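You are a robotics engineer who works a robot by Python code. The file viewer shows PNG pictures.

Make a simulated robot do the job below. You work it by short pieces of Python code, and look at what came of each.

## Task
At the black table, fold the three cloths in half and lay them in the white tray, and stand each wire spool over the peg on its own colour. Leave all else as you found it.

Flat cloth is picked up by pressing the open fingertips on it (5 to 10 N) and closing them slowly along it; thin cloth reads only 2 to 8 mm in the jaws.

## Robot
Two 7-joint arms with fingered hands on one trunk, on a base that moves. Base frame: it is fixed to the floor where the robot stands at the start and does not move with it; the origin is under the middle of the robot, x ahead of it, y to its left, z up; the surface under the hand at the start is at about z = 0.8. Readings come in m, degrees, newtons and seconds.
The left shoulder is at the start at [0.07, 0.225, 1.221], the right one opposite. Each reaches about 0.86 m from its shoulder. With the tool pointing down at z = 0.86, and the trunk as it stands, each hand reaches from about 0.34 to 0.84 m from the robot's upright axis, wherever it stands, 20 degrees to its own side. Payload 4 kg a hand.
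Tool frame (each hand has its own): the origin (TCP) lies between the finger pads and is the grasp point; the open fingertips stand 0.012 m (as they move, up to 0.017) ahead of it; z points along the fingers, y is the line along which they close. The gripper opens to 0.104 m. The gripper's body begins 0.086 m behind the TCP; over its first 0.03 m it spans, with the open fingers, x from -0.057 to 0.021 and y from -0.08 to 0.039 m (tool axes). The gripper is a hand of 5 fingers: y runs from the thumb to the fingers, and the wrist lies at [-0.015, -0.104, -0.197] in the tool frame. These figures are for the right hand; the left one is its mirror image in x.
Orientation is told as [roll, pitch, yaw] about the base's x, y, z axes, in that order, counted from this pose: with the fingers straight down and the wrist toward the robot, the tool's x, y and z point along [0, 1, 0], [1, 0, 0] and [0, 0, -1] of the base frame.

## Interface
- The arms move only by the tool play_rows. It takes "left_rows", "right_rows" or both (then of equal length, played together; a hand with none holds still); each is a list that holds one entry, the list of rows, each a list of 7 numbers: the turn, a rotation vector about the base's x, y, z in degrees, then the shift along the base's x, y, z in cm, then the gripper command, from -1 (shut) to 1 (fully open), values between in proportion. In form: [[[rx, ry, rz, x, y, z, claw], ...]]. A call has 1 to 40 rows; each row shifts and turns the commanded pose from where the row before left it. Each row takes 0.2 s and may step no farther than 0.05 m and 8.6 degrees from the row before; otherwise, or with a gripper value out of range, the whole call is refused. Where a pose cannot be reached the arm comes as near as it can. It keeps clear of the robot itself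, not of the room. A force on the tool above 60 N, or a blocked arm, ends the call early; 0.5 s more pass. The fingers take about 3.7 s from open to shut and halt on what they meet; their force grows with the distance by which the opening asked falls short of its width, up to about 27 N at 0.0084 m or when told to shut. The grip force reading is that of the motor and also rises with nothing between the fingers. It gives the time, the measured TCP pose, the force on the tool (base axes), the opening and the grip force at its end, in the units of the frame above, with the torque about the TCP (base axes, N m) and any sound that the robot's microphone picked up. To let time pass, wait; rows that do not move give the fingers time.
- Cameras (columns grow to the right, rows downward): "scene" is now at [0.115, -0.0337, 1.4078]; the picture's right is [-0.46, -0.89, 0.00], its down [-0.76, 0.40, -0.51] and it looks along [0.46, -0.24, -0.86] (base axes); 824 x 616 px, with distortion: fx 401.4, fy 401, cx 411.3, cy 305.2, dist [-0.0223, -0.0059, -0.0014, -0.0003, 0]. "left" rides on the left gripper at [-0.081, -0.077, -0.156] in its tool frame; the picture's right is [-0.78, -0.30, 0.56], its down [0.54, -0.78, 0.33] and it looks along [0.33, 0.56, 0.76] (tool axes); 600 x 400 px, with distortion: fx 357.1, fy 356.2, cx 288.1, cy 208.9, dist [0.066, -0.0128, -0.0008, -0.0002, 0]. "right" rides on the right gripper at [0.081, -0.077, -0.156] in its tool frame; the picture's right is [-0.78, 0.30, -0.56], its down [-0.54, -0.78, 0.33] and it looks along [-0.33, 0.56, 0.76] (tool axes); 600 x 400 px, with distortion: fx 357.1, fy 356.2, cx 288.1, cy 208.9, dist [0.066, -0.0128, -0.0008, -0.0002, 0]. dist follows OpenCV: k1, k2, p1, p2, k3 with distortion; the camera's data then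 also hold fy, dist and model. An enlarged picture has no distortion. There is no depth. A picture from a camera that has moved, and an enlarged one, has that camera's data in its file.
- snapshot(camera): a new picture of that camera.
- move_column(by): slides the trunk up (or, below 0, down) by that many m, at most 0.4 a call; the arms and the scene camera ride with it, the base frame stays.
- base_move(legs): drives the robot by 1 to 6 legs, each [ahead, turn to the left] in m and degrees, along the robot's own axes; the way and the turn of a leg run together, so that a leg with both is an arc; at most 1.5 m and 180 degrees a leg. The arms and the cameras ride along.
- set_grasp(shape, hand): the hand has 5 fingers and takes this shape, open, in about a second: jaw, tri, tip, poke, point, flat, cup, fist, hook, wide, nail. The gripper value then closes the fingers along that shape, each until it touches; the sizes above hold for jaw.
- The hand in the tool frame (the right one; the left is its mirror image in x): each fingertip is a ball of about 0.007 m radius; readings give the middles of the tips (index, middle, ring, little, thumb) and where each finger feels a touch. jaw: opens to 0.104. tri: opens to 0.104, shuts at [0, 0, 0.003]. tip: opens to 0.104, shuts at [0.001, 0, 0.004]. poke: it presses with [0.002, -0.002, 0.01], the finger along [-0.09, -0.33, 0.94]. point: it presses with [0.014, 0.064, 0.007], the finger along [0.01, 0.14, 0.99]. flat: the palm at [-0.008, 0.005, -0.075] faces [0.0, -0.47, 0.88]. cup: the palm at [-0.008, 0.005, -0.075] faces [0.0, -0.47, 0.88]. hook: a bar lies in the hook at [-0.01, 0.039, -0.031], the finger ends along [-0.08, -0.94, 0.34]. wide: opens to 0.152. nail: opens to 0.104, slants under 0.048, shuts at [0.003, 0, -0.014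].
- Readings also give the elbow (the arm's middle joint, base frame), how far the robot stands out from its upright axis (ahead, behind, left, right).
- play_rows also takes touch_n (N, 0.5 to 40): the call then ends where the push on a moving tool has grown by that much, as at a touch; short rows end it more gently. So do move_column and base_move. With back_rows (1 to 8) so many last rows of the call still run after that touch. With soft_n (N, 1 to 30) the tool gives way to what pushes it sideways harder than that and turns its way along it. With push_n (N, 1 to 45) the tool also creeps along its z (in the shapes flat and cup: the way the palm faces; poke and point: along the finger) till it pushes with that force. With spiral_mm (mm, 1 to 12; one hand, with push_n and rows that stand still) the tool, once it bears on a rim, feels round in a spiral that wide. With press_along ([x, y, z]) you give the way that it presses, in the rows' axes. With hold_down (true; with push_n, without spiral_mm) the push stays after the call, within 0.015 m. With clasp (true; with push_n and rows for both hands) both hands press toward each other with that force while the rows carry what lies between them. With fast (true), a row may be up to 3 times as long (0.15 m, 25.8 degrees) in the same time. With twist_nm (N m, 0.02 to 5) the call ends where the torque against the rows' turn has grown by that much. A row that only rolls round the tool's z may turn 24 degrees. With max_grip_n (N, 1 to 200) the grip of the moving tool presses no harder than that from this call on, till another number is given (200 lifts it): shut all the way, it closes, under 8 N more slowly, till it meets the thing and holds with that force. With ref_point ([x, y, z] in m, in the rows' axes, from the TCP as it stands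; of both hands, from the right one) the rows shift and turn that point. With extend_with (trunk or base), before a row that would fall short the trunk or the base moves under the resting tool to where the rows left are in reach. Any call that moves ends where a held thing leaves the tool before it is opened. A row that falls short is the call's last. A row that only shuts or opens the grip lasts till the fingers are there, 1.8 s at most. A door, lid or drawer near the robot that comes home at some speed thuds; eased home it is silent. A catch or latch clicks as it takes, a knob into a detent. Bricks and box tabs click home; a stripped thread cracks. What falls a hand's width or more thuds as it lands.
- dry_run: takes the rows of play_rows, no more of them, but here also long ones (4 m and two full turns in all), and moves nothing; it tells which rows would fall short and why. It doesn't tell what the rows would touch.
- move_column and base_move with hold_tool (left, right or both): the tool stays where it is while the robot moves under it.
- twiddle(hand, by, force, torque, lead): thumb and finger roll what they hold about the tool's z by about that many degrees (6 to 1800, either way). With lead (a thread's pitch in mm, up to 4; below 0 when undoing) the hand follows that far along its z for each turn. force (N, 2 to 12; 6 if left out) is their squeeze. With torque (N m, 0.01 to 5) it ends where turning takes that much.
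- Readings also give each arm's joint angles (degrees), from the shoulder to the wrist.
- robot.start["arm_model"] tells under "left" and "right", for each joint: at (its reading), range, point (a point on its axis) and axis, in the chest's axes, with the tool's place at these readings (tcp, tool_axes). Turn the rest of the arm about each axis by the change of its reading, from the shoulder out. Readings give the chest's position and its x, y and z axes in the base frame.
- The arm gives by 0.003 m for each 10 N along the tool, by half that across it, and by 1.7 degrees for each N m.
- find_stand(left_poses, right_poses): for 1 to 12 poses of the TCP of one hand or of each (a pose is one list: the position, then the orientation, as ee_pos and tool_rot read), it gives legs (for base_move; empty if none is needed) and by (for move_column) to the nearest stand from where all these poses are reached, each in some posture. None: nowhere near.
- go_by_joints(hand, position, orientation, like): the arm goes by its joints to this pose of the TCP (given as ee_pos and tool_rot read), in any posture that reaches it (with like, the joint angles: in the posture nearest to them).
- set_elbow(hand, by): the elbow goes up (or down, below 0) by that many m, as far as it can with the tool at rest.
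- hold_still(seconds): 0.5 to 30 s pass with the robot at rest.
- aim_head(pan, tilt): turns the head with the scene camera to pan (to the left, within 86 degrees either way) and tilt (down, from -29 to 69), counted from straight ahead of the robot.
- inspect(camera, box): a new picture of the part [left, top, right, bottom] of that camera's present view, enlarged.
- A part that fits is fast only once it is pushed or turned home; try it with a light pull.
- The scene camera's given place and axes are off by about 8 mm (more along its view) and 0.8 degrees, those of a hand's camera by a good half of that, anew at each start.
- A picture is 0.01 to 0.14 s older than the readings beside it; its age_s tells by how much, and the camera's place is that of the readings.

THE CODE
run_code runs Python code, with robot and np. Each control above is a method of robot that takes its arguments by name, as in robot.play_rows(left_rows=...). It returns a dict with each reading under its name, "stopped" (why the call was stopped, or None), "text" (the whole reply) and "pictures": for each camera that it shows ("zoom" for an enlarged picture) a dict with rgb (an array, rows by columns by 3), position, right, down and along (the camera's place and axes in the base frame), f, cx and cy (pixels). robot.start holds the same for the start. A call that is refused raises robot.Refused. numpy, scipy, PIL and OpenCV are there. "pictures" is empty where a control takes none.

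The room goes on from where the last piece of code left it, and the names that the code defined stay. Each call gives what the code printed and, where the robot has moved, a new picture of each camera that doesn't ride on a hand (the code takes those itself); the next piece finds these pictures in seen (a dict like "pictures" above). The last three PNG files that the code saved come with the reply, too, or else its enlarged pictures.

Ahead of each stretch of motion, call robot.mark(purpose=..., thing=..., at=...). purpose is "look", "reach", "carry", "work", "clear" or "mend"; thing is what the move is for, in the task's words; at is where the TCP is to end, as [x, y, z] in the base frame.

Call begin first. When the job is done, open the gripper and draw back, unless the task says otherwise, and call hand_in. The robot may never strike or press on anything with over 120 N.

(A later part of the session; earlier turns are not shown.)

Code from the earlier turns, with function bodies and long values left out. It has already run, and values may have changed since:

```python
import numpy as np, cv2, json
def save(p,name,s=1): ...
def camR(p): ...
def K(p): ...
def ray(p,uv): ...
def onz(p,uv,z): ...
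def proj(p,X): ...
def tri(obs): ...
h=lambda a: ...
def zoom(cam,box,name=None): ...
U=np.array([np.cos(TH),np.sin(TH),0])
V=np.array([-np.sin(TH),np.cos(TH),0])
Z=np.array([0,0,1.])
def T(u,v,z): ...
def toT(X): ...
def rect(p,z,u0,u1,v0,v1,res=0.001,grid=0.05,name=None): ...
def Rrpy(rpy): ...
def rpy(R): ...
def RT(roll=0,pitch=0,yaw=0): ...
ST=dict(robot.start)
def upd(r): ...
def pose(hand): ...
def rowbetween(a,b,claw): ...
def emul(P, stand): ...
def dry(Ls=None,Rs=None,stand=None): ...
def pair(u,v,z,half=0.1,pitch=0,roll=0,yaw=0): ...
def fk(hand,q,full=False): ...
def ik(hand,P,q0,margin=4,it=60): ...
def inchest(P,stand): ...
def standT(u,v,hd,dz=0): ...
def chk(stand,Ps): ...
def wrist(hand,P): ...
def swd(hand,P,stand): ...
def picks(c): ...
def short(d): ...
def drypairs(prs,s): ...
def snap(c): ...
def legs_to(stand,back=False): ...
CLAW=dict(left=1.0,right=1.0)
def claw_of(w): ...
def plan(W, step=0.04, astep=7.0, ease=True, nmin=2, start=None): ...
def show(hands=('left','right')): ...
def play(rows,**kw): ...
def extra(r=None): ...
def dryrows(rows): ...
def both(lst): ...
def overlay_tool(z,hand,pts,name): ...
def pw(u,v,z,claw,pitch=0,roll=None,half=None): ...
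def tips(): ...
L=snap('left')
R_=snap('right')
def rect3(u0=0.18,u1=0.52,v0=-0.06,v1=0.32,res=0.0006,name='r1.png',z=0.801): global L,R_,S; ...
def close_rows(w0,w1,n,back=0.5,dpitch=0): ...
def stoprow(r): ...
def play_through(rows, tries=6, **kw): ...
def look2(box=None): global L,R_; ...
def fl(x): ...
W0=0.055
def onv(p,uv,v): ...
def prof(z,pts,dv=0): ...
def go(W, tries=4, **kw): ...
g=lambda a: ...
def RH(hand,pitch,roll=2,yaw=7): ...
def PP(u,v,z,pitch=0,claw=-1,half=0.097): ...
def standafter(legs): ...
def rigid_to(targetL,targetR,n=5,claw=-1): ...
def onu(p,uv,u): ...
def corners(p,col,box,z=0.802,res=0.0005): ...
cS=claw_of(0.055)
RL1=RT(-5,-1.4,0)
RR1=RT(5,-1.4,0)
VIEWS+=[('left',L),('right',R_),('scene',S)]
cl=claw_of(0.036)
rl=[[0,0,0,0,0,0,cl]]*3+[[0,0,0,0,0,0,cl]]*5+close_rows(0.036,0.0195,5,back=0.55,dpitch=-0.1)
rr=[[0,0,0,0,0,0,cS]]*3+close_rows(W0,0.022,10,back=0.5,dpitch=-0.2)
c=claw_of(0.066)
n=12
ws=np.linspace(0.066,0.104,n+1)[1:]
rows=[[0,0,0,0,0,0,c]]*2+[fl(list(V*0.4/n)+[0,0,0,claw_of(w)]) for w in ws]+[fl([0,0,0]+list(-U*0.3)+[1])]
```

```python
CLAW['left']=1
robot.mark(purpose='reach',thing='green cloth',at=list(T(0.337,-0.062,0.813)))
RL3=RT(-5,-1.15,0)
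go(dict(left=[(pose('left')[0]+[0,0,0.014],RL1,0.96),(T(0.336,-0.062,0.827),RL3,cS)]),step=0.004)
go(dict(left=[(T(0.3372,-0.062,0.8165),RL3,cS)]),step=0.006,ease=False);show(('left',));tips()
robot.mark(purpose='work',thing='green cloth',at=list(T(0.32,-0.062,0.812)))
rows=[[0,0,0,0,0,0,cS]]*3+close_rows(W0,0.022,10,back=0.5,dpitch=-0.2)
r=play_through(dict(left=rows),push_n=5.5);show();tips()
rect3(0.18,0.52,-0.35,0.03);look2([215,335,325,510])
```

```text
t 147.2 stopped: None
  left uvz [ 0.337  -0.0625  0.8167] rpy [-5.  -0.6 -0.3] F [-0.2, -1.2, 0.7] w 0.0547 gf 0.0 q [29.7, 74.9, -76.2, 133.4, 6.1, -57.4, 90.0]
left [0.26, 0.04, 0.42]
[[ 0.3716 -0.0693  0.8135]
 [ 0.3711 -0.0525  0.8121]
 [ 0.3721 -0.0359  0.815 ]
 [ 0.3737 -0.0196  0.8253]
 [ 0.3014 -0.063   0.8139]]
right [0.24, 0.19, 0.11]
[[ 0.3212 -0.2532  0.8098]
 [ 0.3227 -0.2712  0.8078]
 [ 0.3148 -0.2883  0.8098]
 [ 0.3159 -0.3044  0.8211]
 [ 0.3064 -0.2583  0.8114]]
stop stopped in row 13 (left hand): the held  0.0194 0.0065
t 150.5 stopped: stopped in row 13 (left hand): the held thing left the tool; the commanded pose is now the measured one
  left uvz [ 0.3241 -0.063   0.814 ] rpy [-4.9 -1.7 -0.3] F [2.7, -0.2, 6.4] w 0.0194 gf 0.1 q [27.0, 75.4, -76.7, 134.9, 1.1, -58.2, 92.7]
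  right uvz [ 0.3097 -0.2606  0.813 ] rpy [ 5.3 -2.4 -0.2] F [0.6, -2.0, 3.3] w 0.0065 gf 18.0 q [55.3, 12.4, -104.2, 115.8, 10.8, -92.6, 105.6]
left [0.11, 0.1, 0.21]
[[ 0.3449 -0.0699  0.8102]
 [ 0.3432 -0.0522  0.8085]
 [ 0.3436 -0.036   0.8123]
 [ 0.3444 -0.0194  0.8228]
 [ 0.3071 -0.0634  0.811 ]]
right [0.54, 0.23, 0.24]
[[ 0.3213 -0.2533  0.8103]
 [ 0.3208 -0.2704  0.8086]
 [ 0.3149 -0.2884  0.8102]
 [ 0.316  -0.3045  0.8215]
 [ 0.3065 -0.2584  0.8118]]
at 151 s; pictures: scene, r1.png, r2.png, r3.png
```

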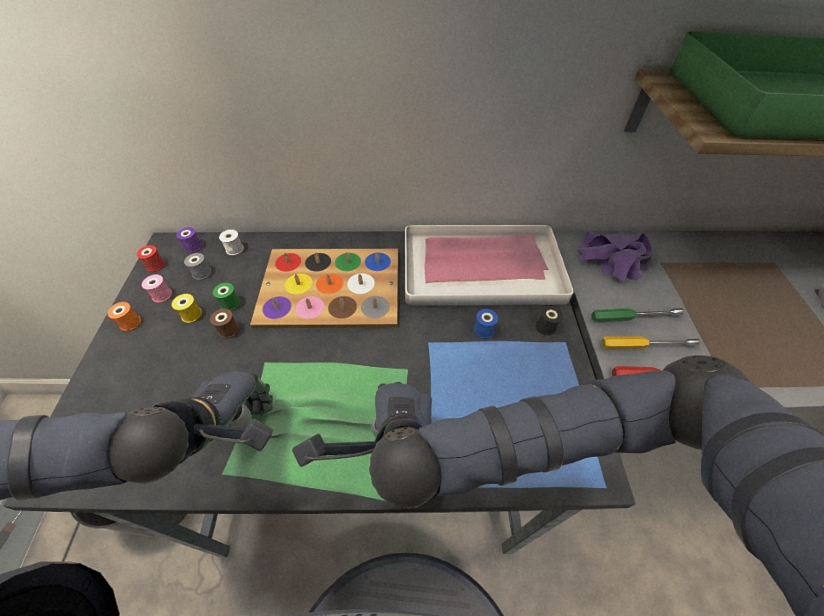

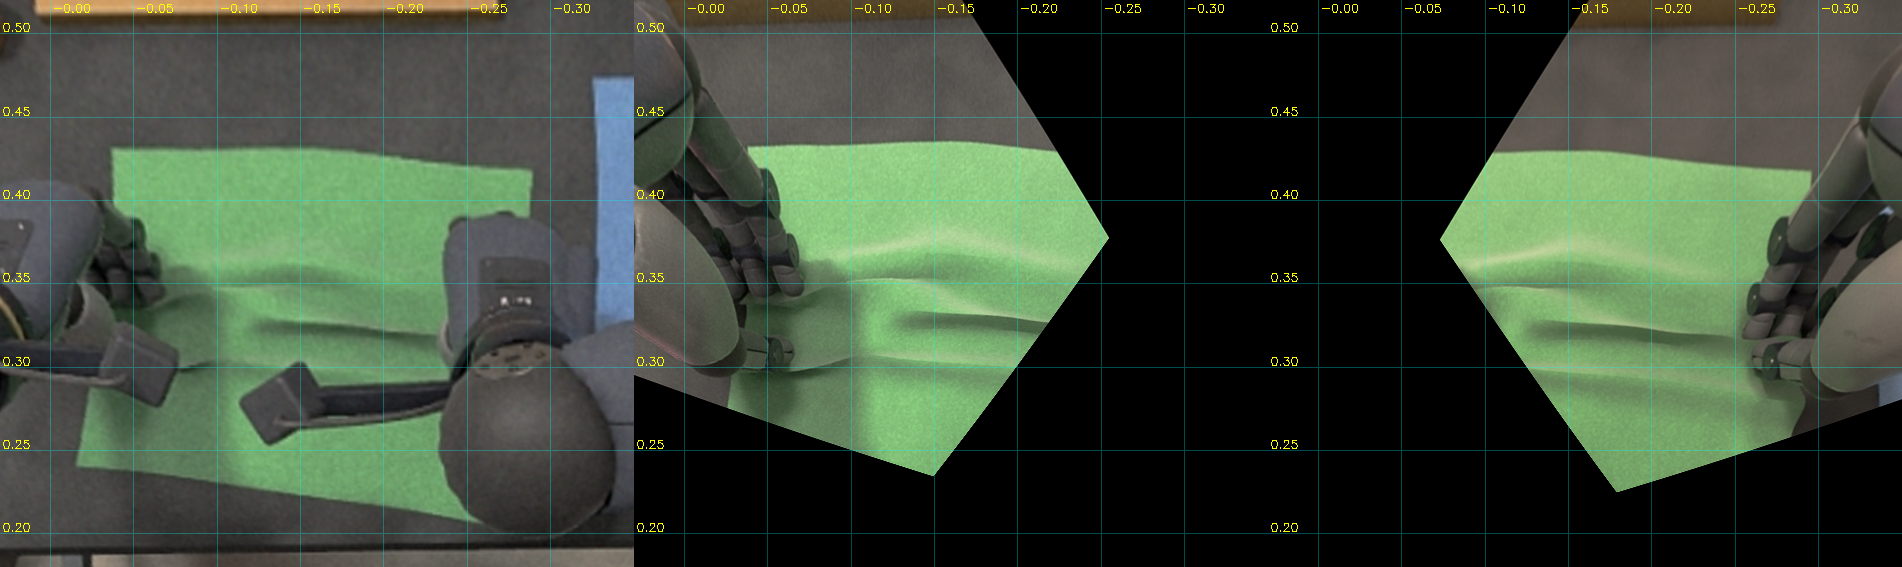

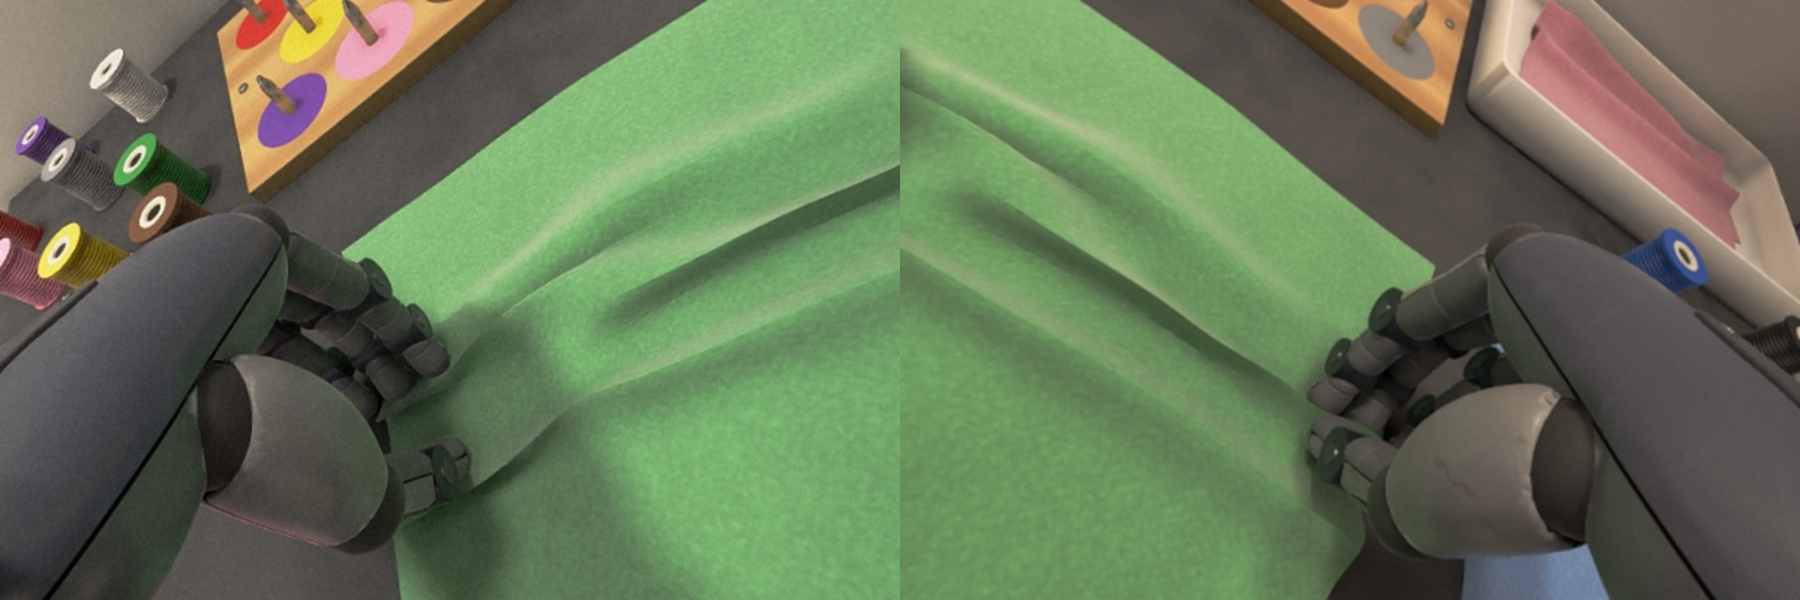

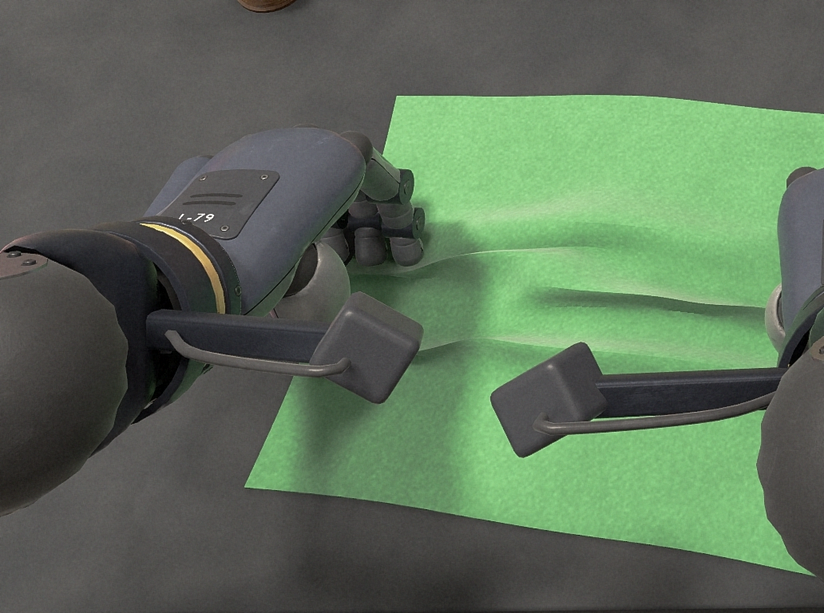

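```python
zoom('left',[220,190,380,350],'a.png')
zoom('scene',[240,375,300,435],'b.png')
zoom('right',[240,220,380,360],'c.png')
```

```text
at 151 s; pictures: a.png, b.png, c.png
```

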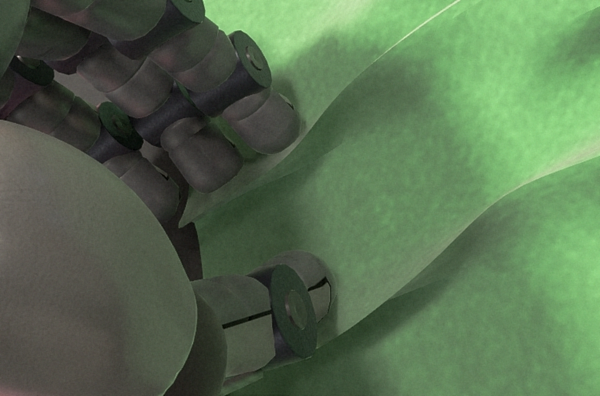

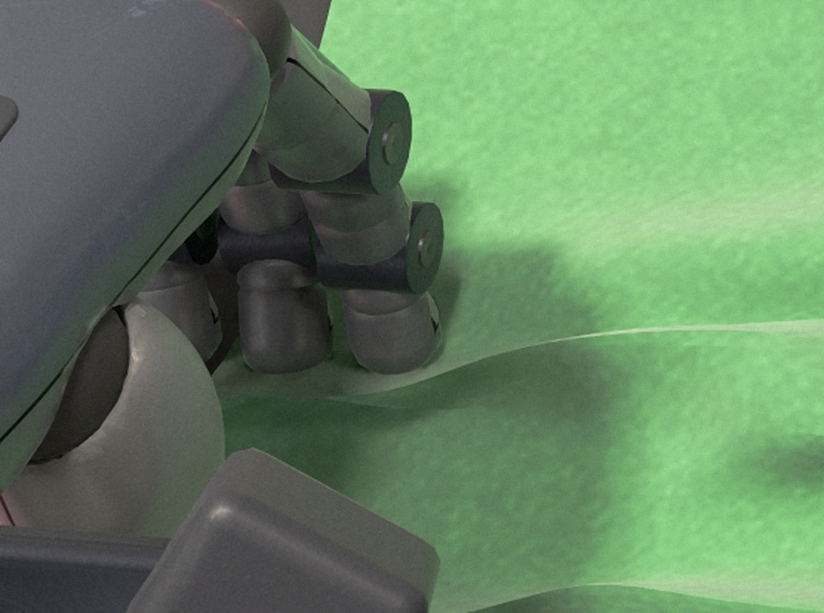

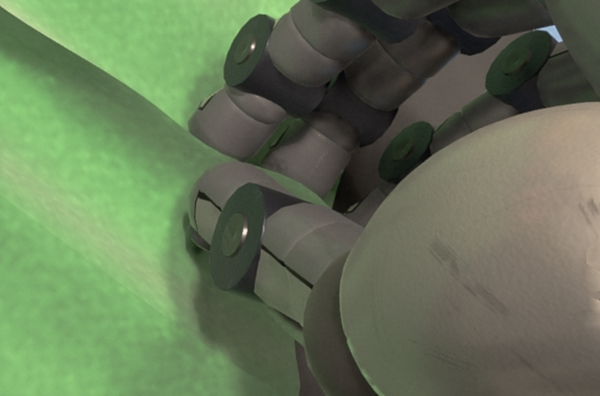

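```python
CLAW['left']=claw_of(0.02);c=claw_of(0.035)
robot.mark(purpose='work',thing='green cloth',at=list(T(0.314,-0.0625,0.812)))
go(dict(left=[(pose('left')[0]+[0,0,0.009],RL1,claw_of(0.021)),(T(0.3325,-0.0625,0.823),RL1,c)]),step=0.004)
go(dict(left=[(T(0.3325,-0.0625,0.8155),RL1,c)]),step=0.006,ease=False);show(('left',));tips()
rows=[[0,0,0,0,0,0,c]]*2+close_rows(0.035,0.015,6,back=0.55,dpitch=-0.1)
r=play_through(dict(left=rows),push_n=5.5);show();tips()
rect3(0.18,0.52,-0.35,0.03)
zoom('left',[220,190,380,350],'a.png')
zoom('scene',[240,375,300,435],'b.png')
```

```text
t 153.2 stopped: None
  left uvz [ 0.3322 -0.0629  0.8154] rpy [-5.  -1.5 -0. ] F [0.8, -0.8, 1.0] w 0.0349 gf 0.0 q [27.8, 74.9, -75.8, 134.1, 3.3, -58.2, 91.6]
left [0.08, 0.2, 0.34]
[[ 0.3563 -0.0691  0.8126]
 [ 0.3573 -0.0532  0.8112]
 [ 0.3572 -0.0356  0.8138]
 [ 0.3594 -0.019   0.8234]
 [ 0.3074 -0.0629  0.8121]]
right [0.56, 0.22, 0.24]
[[ 0.3196 -0.2538  0.8102]
 [ 0.3207 -0.2708  0.809 ]
 [ 0.3134 -0.2881  0.812 ]
 [ 0.3156 -0.3042  0.8221]
 [ 0.3078 -0.2574  0.8129]]
t 155.3 stopped: None
  left uvz [ 0.324  -0.063   0.8125] rpy [-4.9 -2.  -0.1] F [5.4, -0.9, 8.3] w 0.0142 gf 4.7 q [26.0, 75.1, -76.3, 134.8, 0.1, -58.5, 93.2]
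  right uvz [ 0.3101 -0.2602  0.8135] rpy [ 5.3 -2.3 -0.2] F [1.5, -1.3, 4.3] w 0.0041 gf 18.0 q [55.3, 12.4, -104.2, 115.8, 10.9, -92.5, 105.6]
left [0.38, 0.11, 0.28]
[[ 0.3356 -0.0692  0.8103]
 [ 0.3403 -0.0524  0.8082]
 [ 0.3348 -0.0361  0.8109]
 [ 0.3359 -0.0188  0.822 ]
 [ 0.3199 -0.0653  0.814 ]]
right [0.55, 0.23, 0.23]
[[ 0.3197 -0.2538  0.8101]
 [ 0.3208 -0.2708  0.8089]
 [ 0.3135 -0.2881  0.8119]
 [ 0.3157 -0.3042  0.822 ]
 [ 0.3079 -0.2574  0.8128]]
at 156 s; pictures: scene, r1.png, a.png, b.png
```

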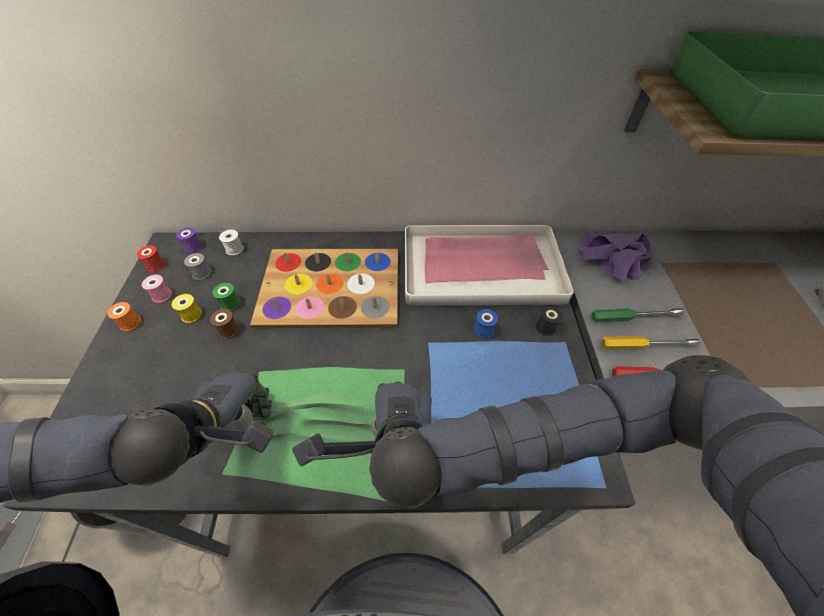

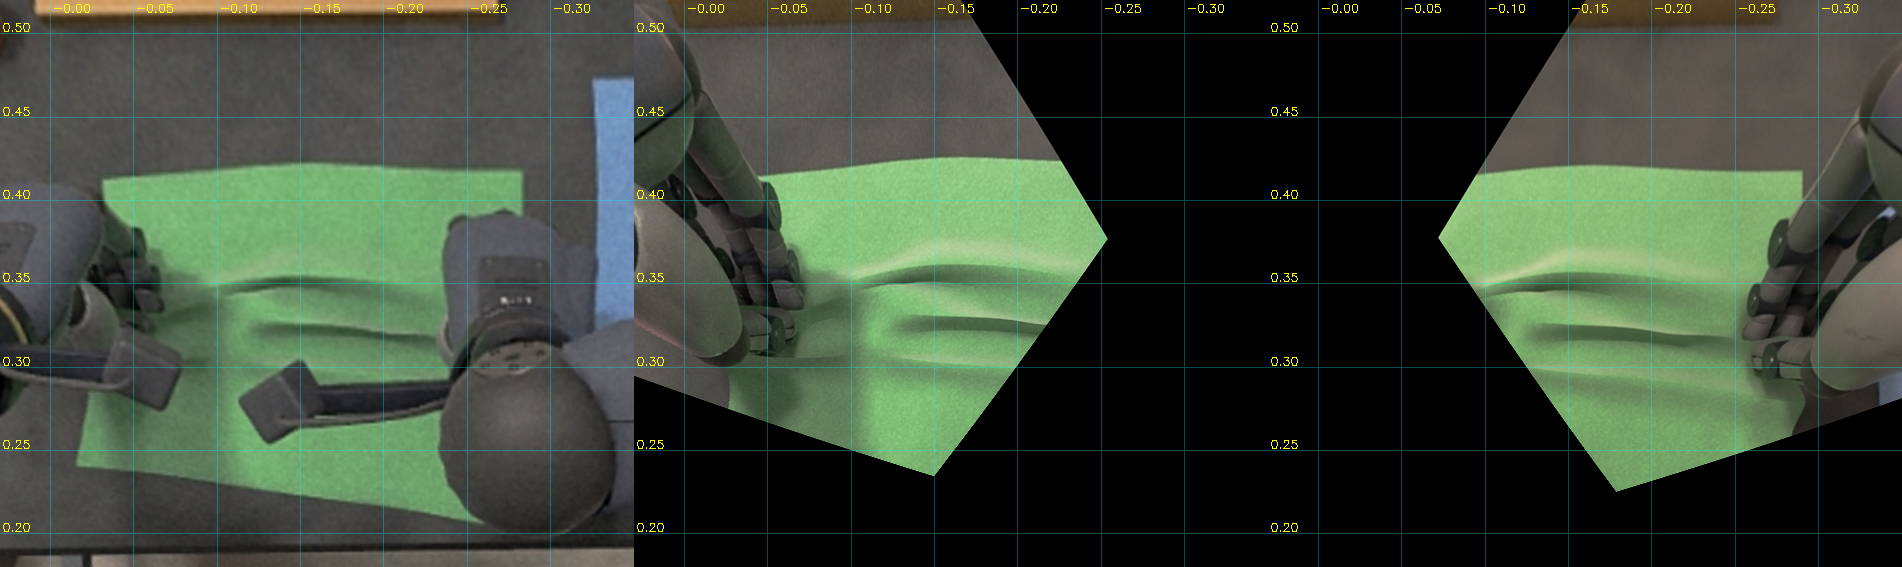

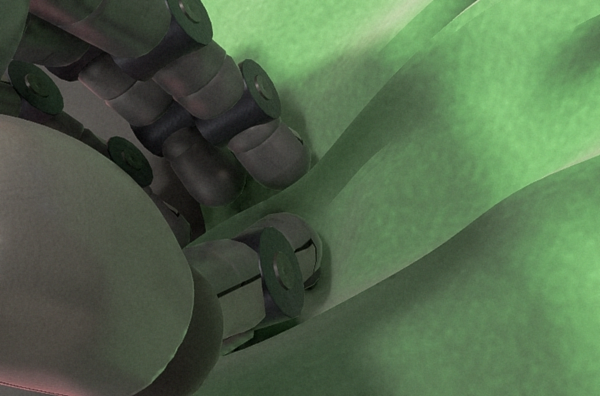

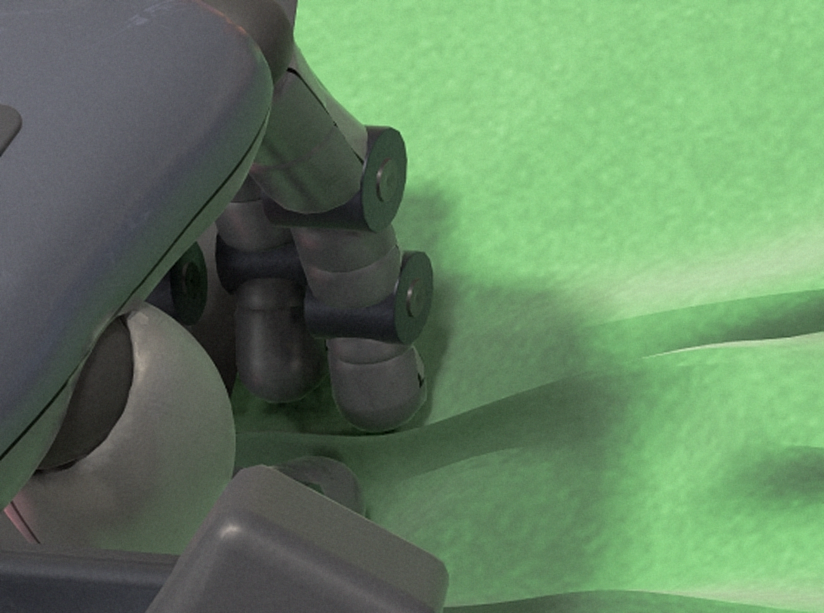

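```python
rows=[fl([0,0,0]+list(-U*0.15)+[claw_of(0.011)]),fl([0,0,0]+list(-U*0.15)+[claw_of(0.007)]),fl([0,0,0]+list(-U*0.1)+[claw_of(0.003)]),[0,0,0,0,0,0,-1],[0,0,0,0,0,0,-1]]
r=play_through(dict(left=rows),push_n=4.5,max_grip_n=18);show();tips()
zoom('left',[220,190,380,350],'a.png')
CLAW.update(left=-1,right=-1)
robot.mark(purpose='work',thing='green cloth',at=list(T(0.39,-0.26,0.965)))
pl,Rl=pose('left');pr,Rr=pose('right')
W=dict(left=[(pl+Z*0.035-V*0.001+U*0.003,Rl,-1)],right=[(pr+Z*0.035+V*0.001+U*0.006,Rr,-1)])
play(plan(W,step=0.008));show();tips()
look2([215,335,425,510])
```

```text
t 157.2 stopped: None
  left uvz [ 0.3174 -0.063   0.8125] rpy [-5.  -1.6  0. ] F [1.6, -0.9, 5.0] w 0.0072 gf 17.8 q [25.5, 75.5, -76.4, 135.5, -0.2, -58.7, 93.7]
  right uvz [ 0.31   -0.2603  0.8135] rpy [ 5.3 -2.4 -0.2] F [1.7, -1.0, 4.0] w 0.0041 gf 17.6 q [55.3, 12.4, -104.2, 115.8, 10.9, -92.5, 105.6]
left [0.26, 0.21, 0.29]
[[ 0.3276 -0.0678  0.8099]
 [ 0.3286 -0.0525  0.809 ]
 [ 0.3256 -0.0355  0.8103]
 [ 0.3263 -0.019   0.8207]
 [ 0.3141 -0.063   0.8121]]
right [0.55, 0.23, 0.25]
[[ 0.3197 -0.2539  0.8101]
 [ 0.3208 -0.2709  0.8089]
 [ 0.3135 -0.2882  0.8119]
 [ 0.3156 -0.3043  0.822 ]
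 [ 0.3078 -0.2575  0.8128]]
t 159.1 stopped: None
  left uvz [ 0.3203 -0.0647  0.8464] rpy [-5.  -1.4 -0. ] F [0.8, 0.5, 0.5] w 0.0044 gf 18.3 q [28.3, 78.2, -73.9, 140.1, 6.2, -61.1, 90.8]
  right uvz [ 0.3157 -0.2595  0.8477] rpy [ 5.3 -2.3 -0.3] F [0.2, -0.2, -0.3] w 0.0042 gf 18.1 q [57.5, 12.3, -100.2, 119.0, 14.7, -96.1, 103.4]
left [0.0, 0.17, 0.1]
[[ 0.3305 -0.0694  0.8438]
 [ 0.3308 -0.0543  0.8434]
 [ 0.3252 -0.0378  0.8441]
 [ 0.3268 -0.0203  0.8543]
 [ 0.317  -0.0647  0.846 ]]
right [0.22, -0.06, -0.08]
[[ 0.3254 -0.2531  0.8443]
 [ 0.3264 -0.2707  0.8434]
 [ 0.3192 -0.2874  0.8461]
 [ 0.3213 -0.3035  0.8562]
 [ 0.3136 -0.2568  0.847 ]]
at 159 s; pictures: scene, a.png, r2.png, r3.png
```

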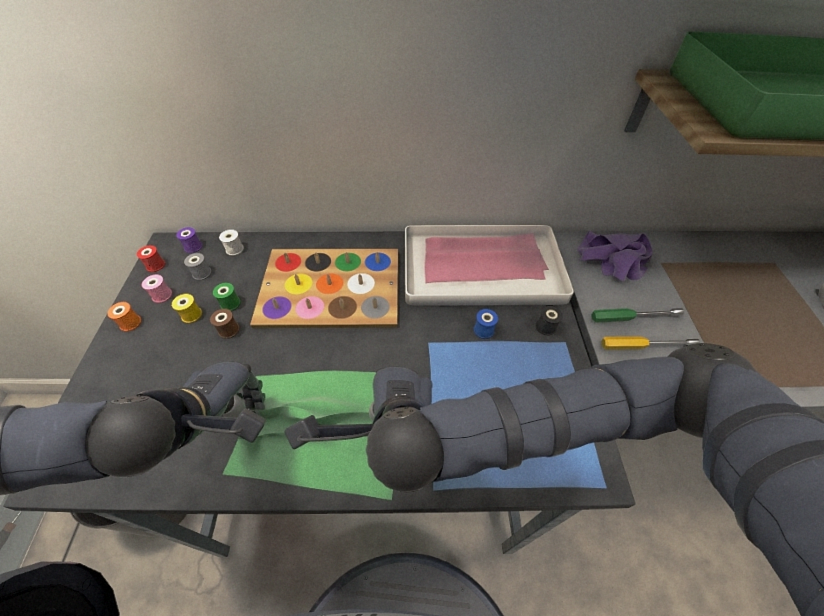

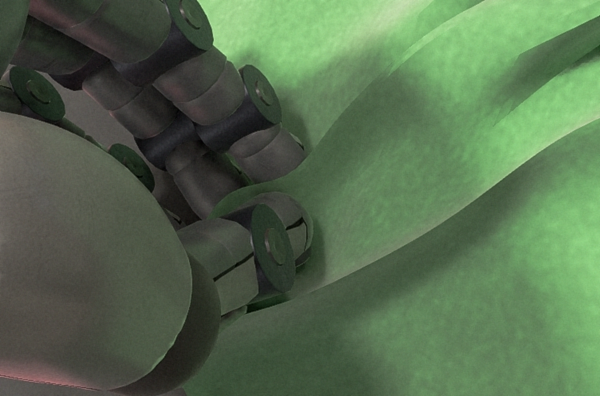

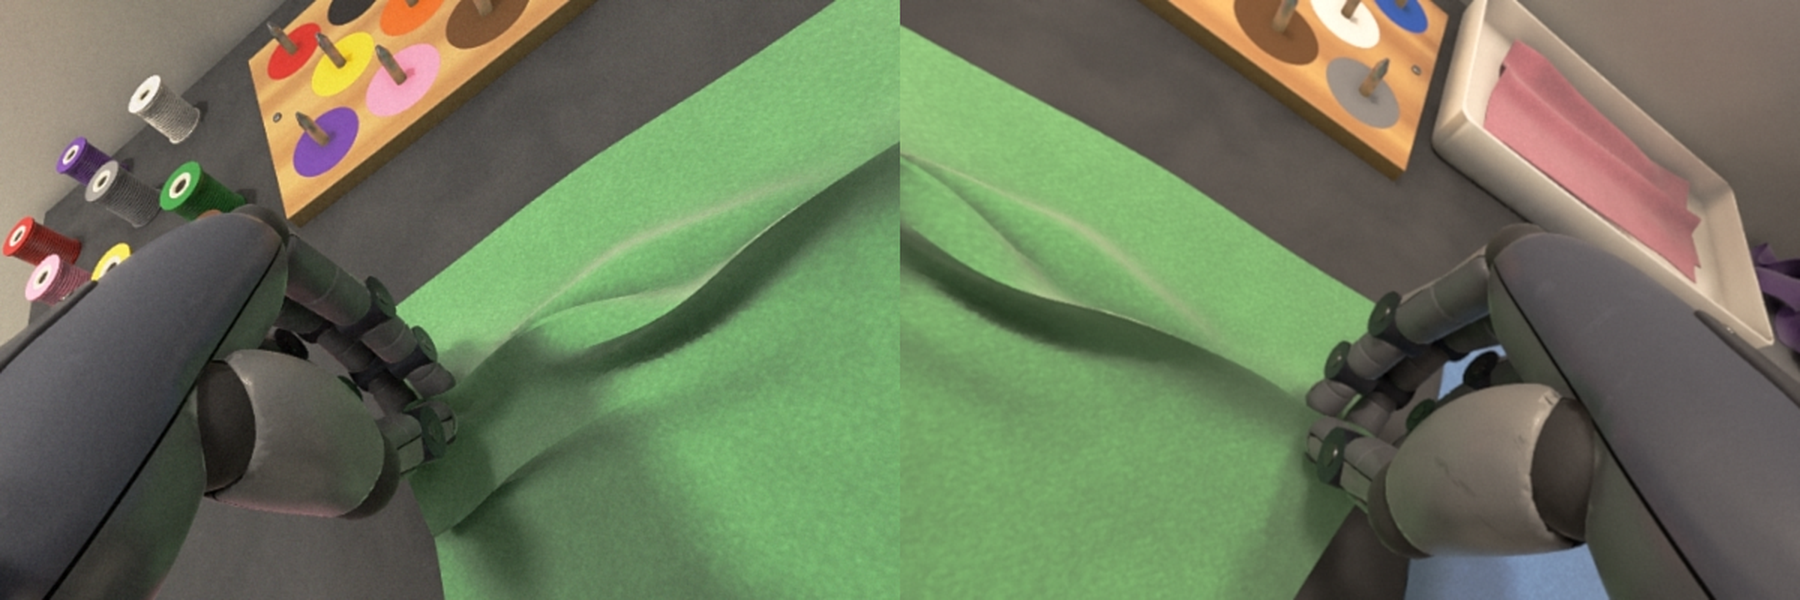

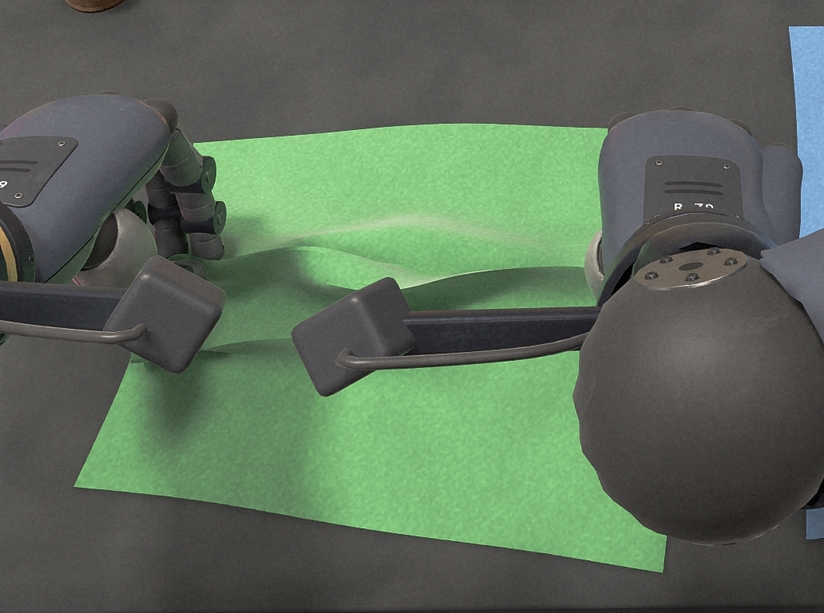

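```python
import inspect as _i
show()
```

```text
t 159.1 stopped: None
  left uvz [ 0.3203 -0.0647  0.8464] rpy [-5.  -1.4 -0. ] F [0.8, 0.5, 0.5] w 0.0044 gf 18.3 q [28.3, 78.2, -73.9, 140.1, 6.2, -61.1, 90.8]
  right uvz [ 0.3157 -0.2595  0.8477] rpy [ 5.3 -2.3 -0.3] F [0.2, -0.2, -0.3] w 0.0042 gf 18.1 q [57.5, 12.3, -100.2, 119.0, 14.7, -96.1, 103.4]
at 159 s; pictures: none, as the robot has not moved
```

```python
vc=(toT(pose('left')[0])[1]+toT(pose('right')[0])[1])/2;print(vc)
def PQ(u,v,z,pitch=0,claw=-1,half=0.097): return (T(u,v+half,z),RT(-5,pitch,0),claw),(T(u,v-half,z),RT(5,pitch,0),claw)
W=both([PQ(0.335,vc,0.88,-2),PQ(0.36,vc,0.92,-3),PQ(0.40,vc,0.975,-4)])
rows=plan(W,step=0.015);print(len(rows['left']),dryrows(rows))
S=snap('scene');save(S,'r1.png');look2()
```

```text
-0.1621017302919271
13 {'every row is in reach': ''}
at 159 s; pictures: scene, r1.png, r2.png
```

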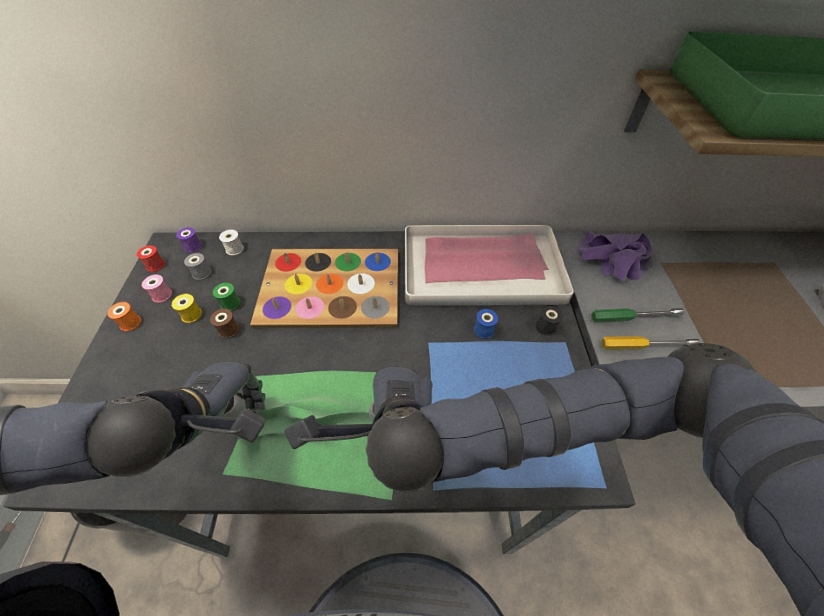

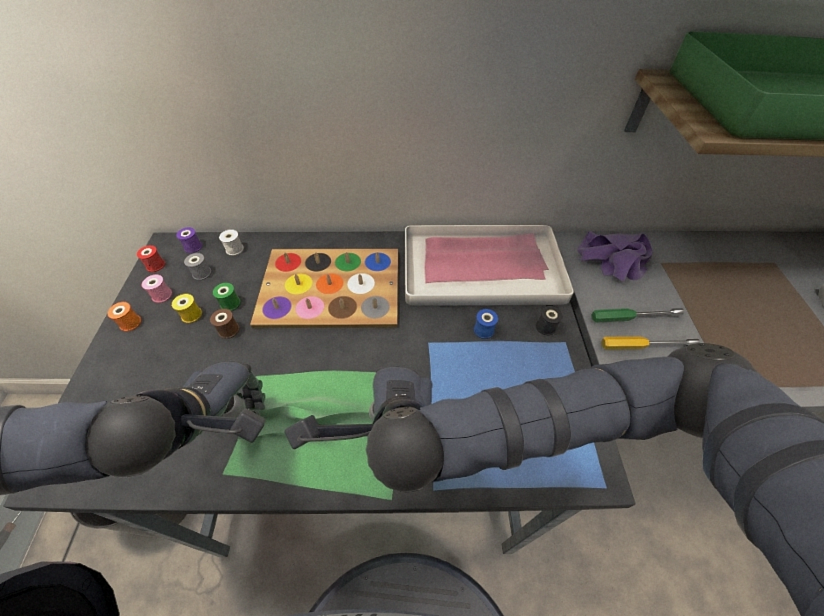

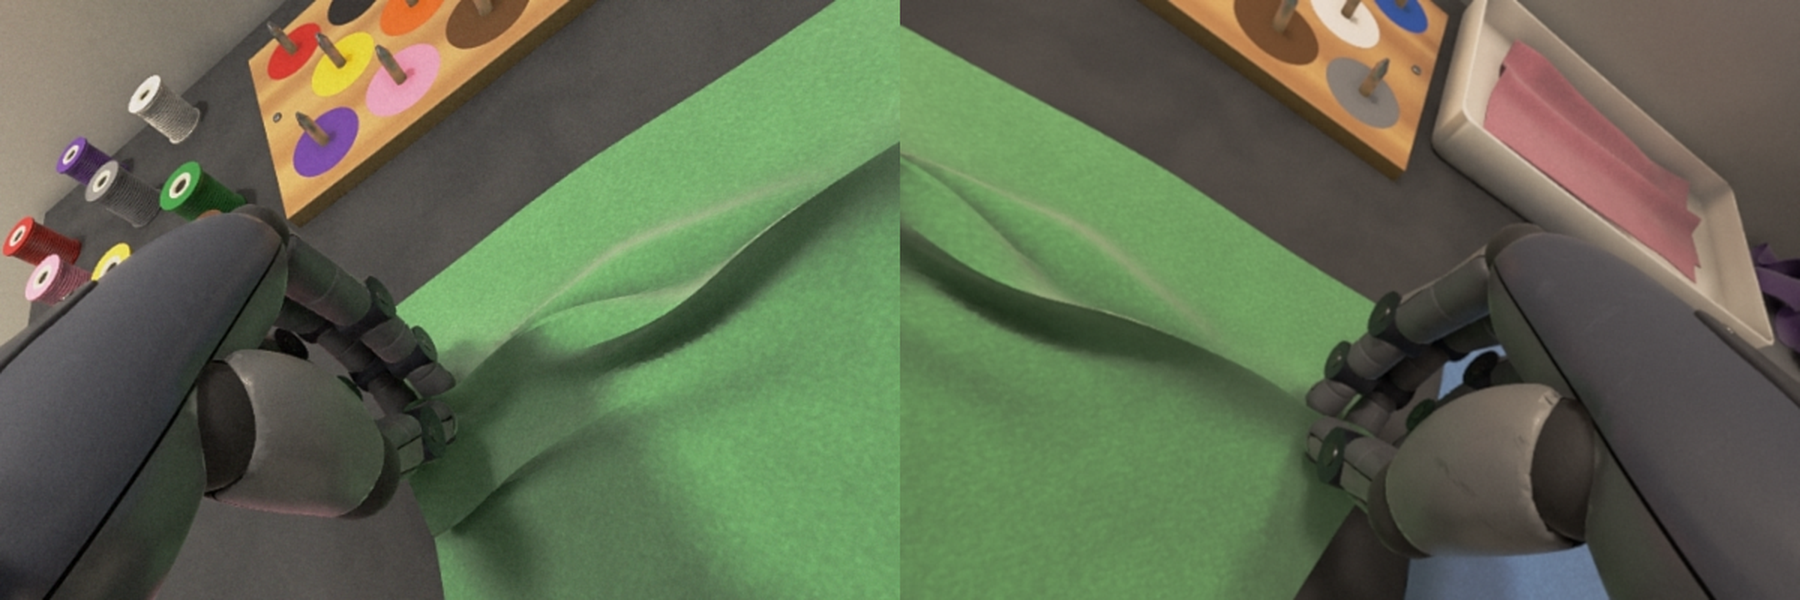

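```python
robot.mark(purpose='carry',thing='green cloth',at=[float(x) for x in T(0.40,vc,0.975)])
r=play(rows);show()
S=snap('scene');save(S,'r1.png');look2([200,250,560,520])
```

```text
t 162.0 stopped: None
  left uvz [ 0.4007 -0.0649  0.9748] rpy [-5.  -4.1 -0. ] F [-0.1, -0.3, -0.5] w 0.0044 gf 18.2 q [47.3, 78.2, -58.8, 139.9, 39.5, -69.1, 73.4]
  right uvz [ 0.3999 -0.259   0.9746] rpy [ 4.8 -3.6 -0.2] F [-0.9, -1.7, -0.9] w 0.0042 gf 17.9 q [71.5, 11.8, -84.5, 115.9, 32.9, -97.8, 92.2]
at 163 s; pictures: scene, r1.png, r2.png, r3.png
```

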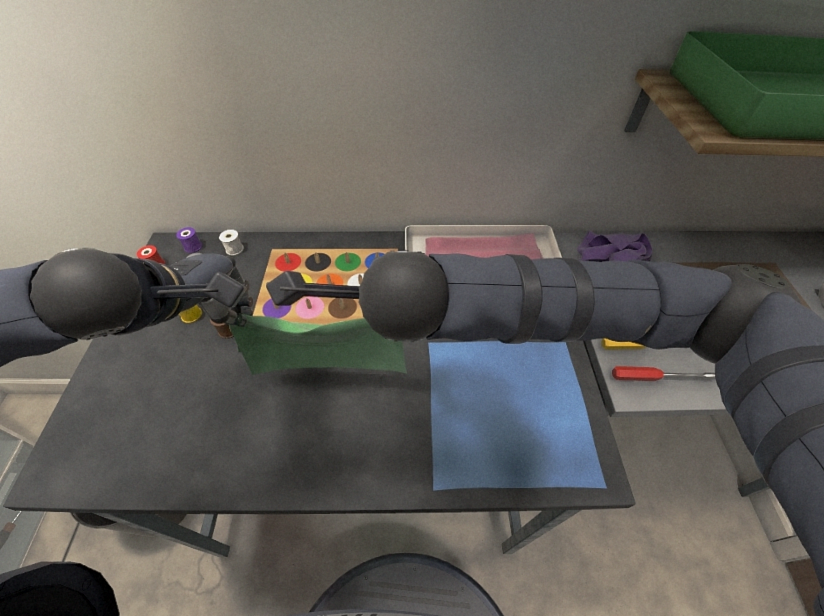

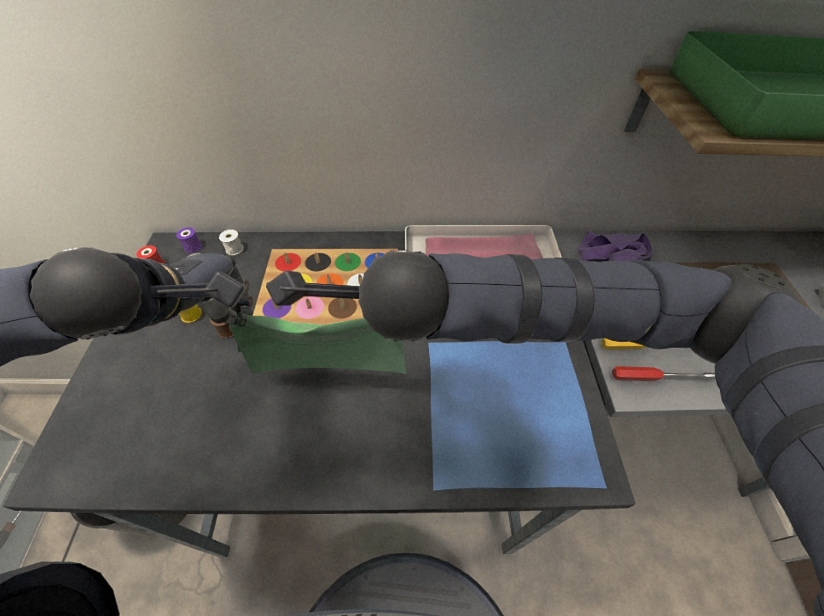

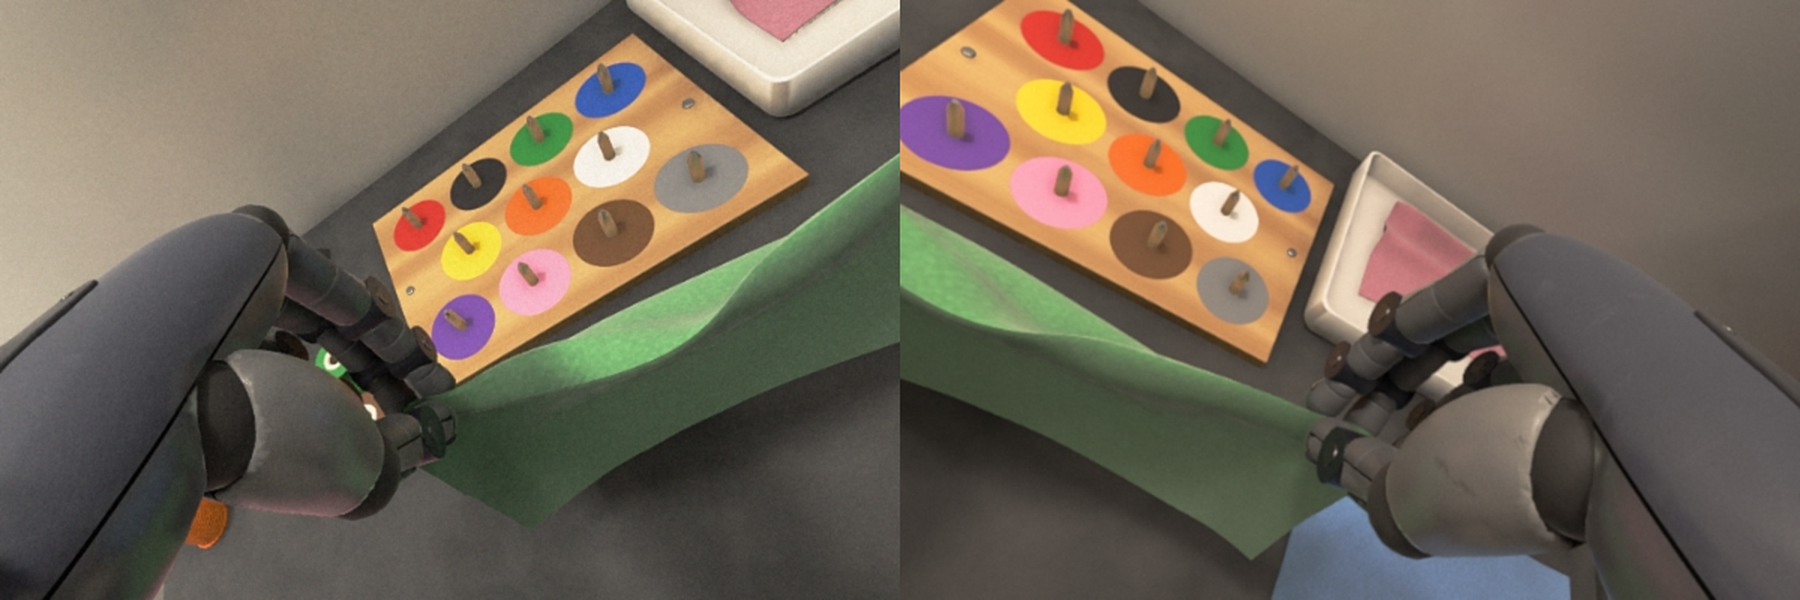

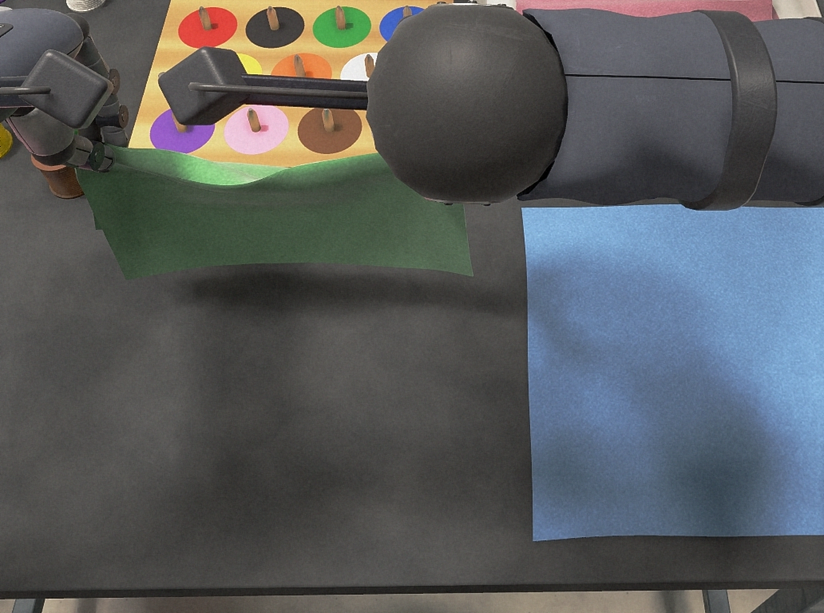

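```python
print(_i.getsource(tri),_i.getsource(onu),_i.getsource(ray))
VIEWS+= [('left',L),('right',R_),('scene',S)]
zs=zoom('scene',[220,300,420,400],'r1.png')
zl=zoom('left',[250,230,600,400],'r2.png')
zr=zoom('right',[0,220,350,400],'r3.png')
print(zs['rgb'].shape,zl['rgb'].shape,zr['rgb'].shape)
```

```text
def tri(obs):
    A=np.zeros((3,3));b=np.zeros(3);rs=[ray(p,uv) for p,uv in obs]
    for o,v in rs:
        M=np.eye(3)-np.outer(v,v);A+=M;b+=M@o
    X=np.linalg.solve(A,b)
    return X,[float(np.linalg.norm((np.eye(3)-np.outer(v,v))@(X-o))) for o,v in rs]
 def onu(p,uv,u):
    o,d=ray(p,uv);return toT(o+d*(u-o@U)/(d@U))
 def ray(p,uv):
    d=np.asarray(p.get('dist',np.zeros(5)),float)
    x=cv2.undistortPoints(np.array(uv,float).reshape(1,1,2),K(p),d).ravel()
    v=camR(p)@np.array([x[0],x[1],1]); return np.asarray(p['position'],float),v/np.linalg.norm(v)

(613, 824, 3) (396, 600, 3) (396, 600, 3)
at 163 s; pictures: r1.png, r2.png, r3.png
```

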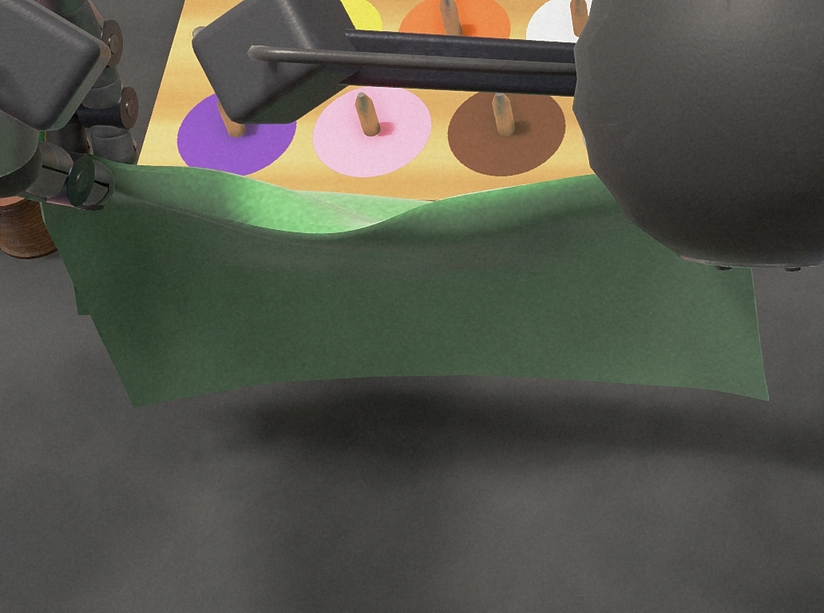

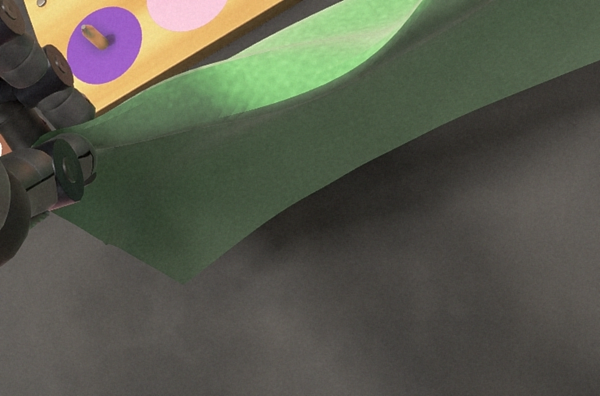

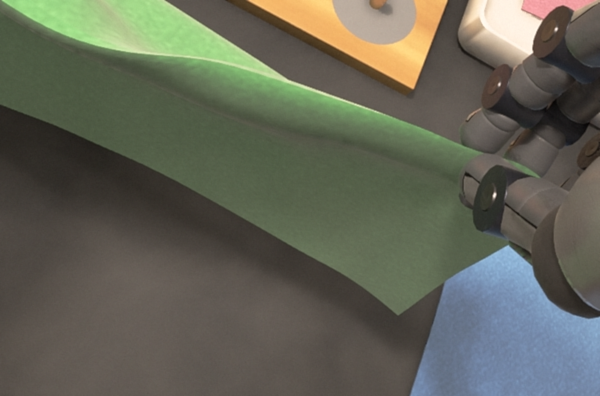

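```python
for nm,obs in dict(NL=[(zs,(134,406)),(zl,(186,283))],FL=[(zs,(78,315)),(zl,(106,245))],NR=[(zs,(769,401)),(zr,(398,315))],sag=[(zs,(320,233)),(zl,(330,80))]).items():
    X,e=tri(obs);print(nm,toT(X),np.round(e,4))
for u in(0.39,0.40,0.41):
    print(u,'NL',onu(zs,(134,406),u),'FL',onu(zs,(78,315),u),'NR',onu(zs,(769,401),u),'mid',onu(zs,(430,375),u))
print(ST['left_elbow'] if 'left_elbow' in ST else [k for k in ST])
```

```text
NL [ 0.383  -0.0431  0.846 ] [0.0015 0.0015]
FL [ 0.4003 -0.0289  0.8845] [0.0006 0.0006]
NR [ 0.372  -0.2884  0.869 ] [0.0005 0.0005]
sag [ 0.3873 -0.1381  0.9581] [0.0004 0.0004]
0.39 NL [ 0.39   -0.0355  0.832 ] FL [ 0.39   -0.0368  0.9013] NR [ 0.39   -0.2883  0.8365] mid [ 0.39   -0.1576  0.8572]
0.4 NL [ 0.4    -0.0271  0.8134] FL [ 0.4    -0.0285  0.8849] NR [ 0.4   -0.288  0.818] mid [ 0.4    -0.1532  0.8393]
0.41 NL [ 0.41   -0.0188  0.7947] FL [ 0.41   -0.0202  0.8684] NR [ 0.41   -0.2878  0.7995] mid [ 0.41   -0.1488  0.8214]
[0.158, 0.222, 1.171]
at 163 s; pictures: none, as the robot has not moved
```

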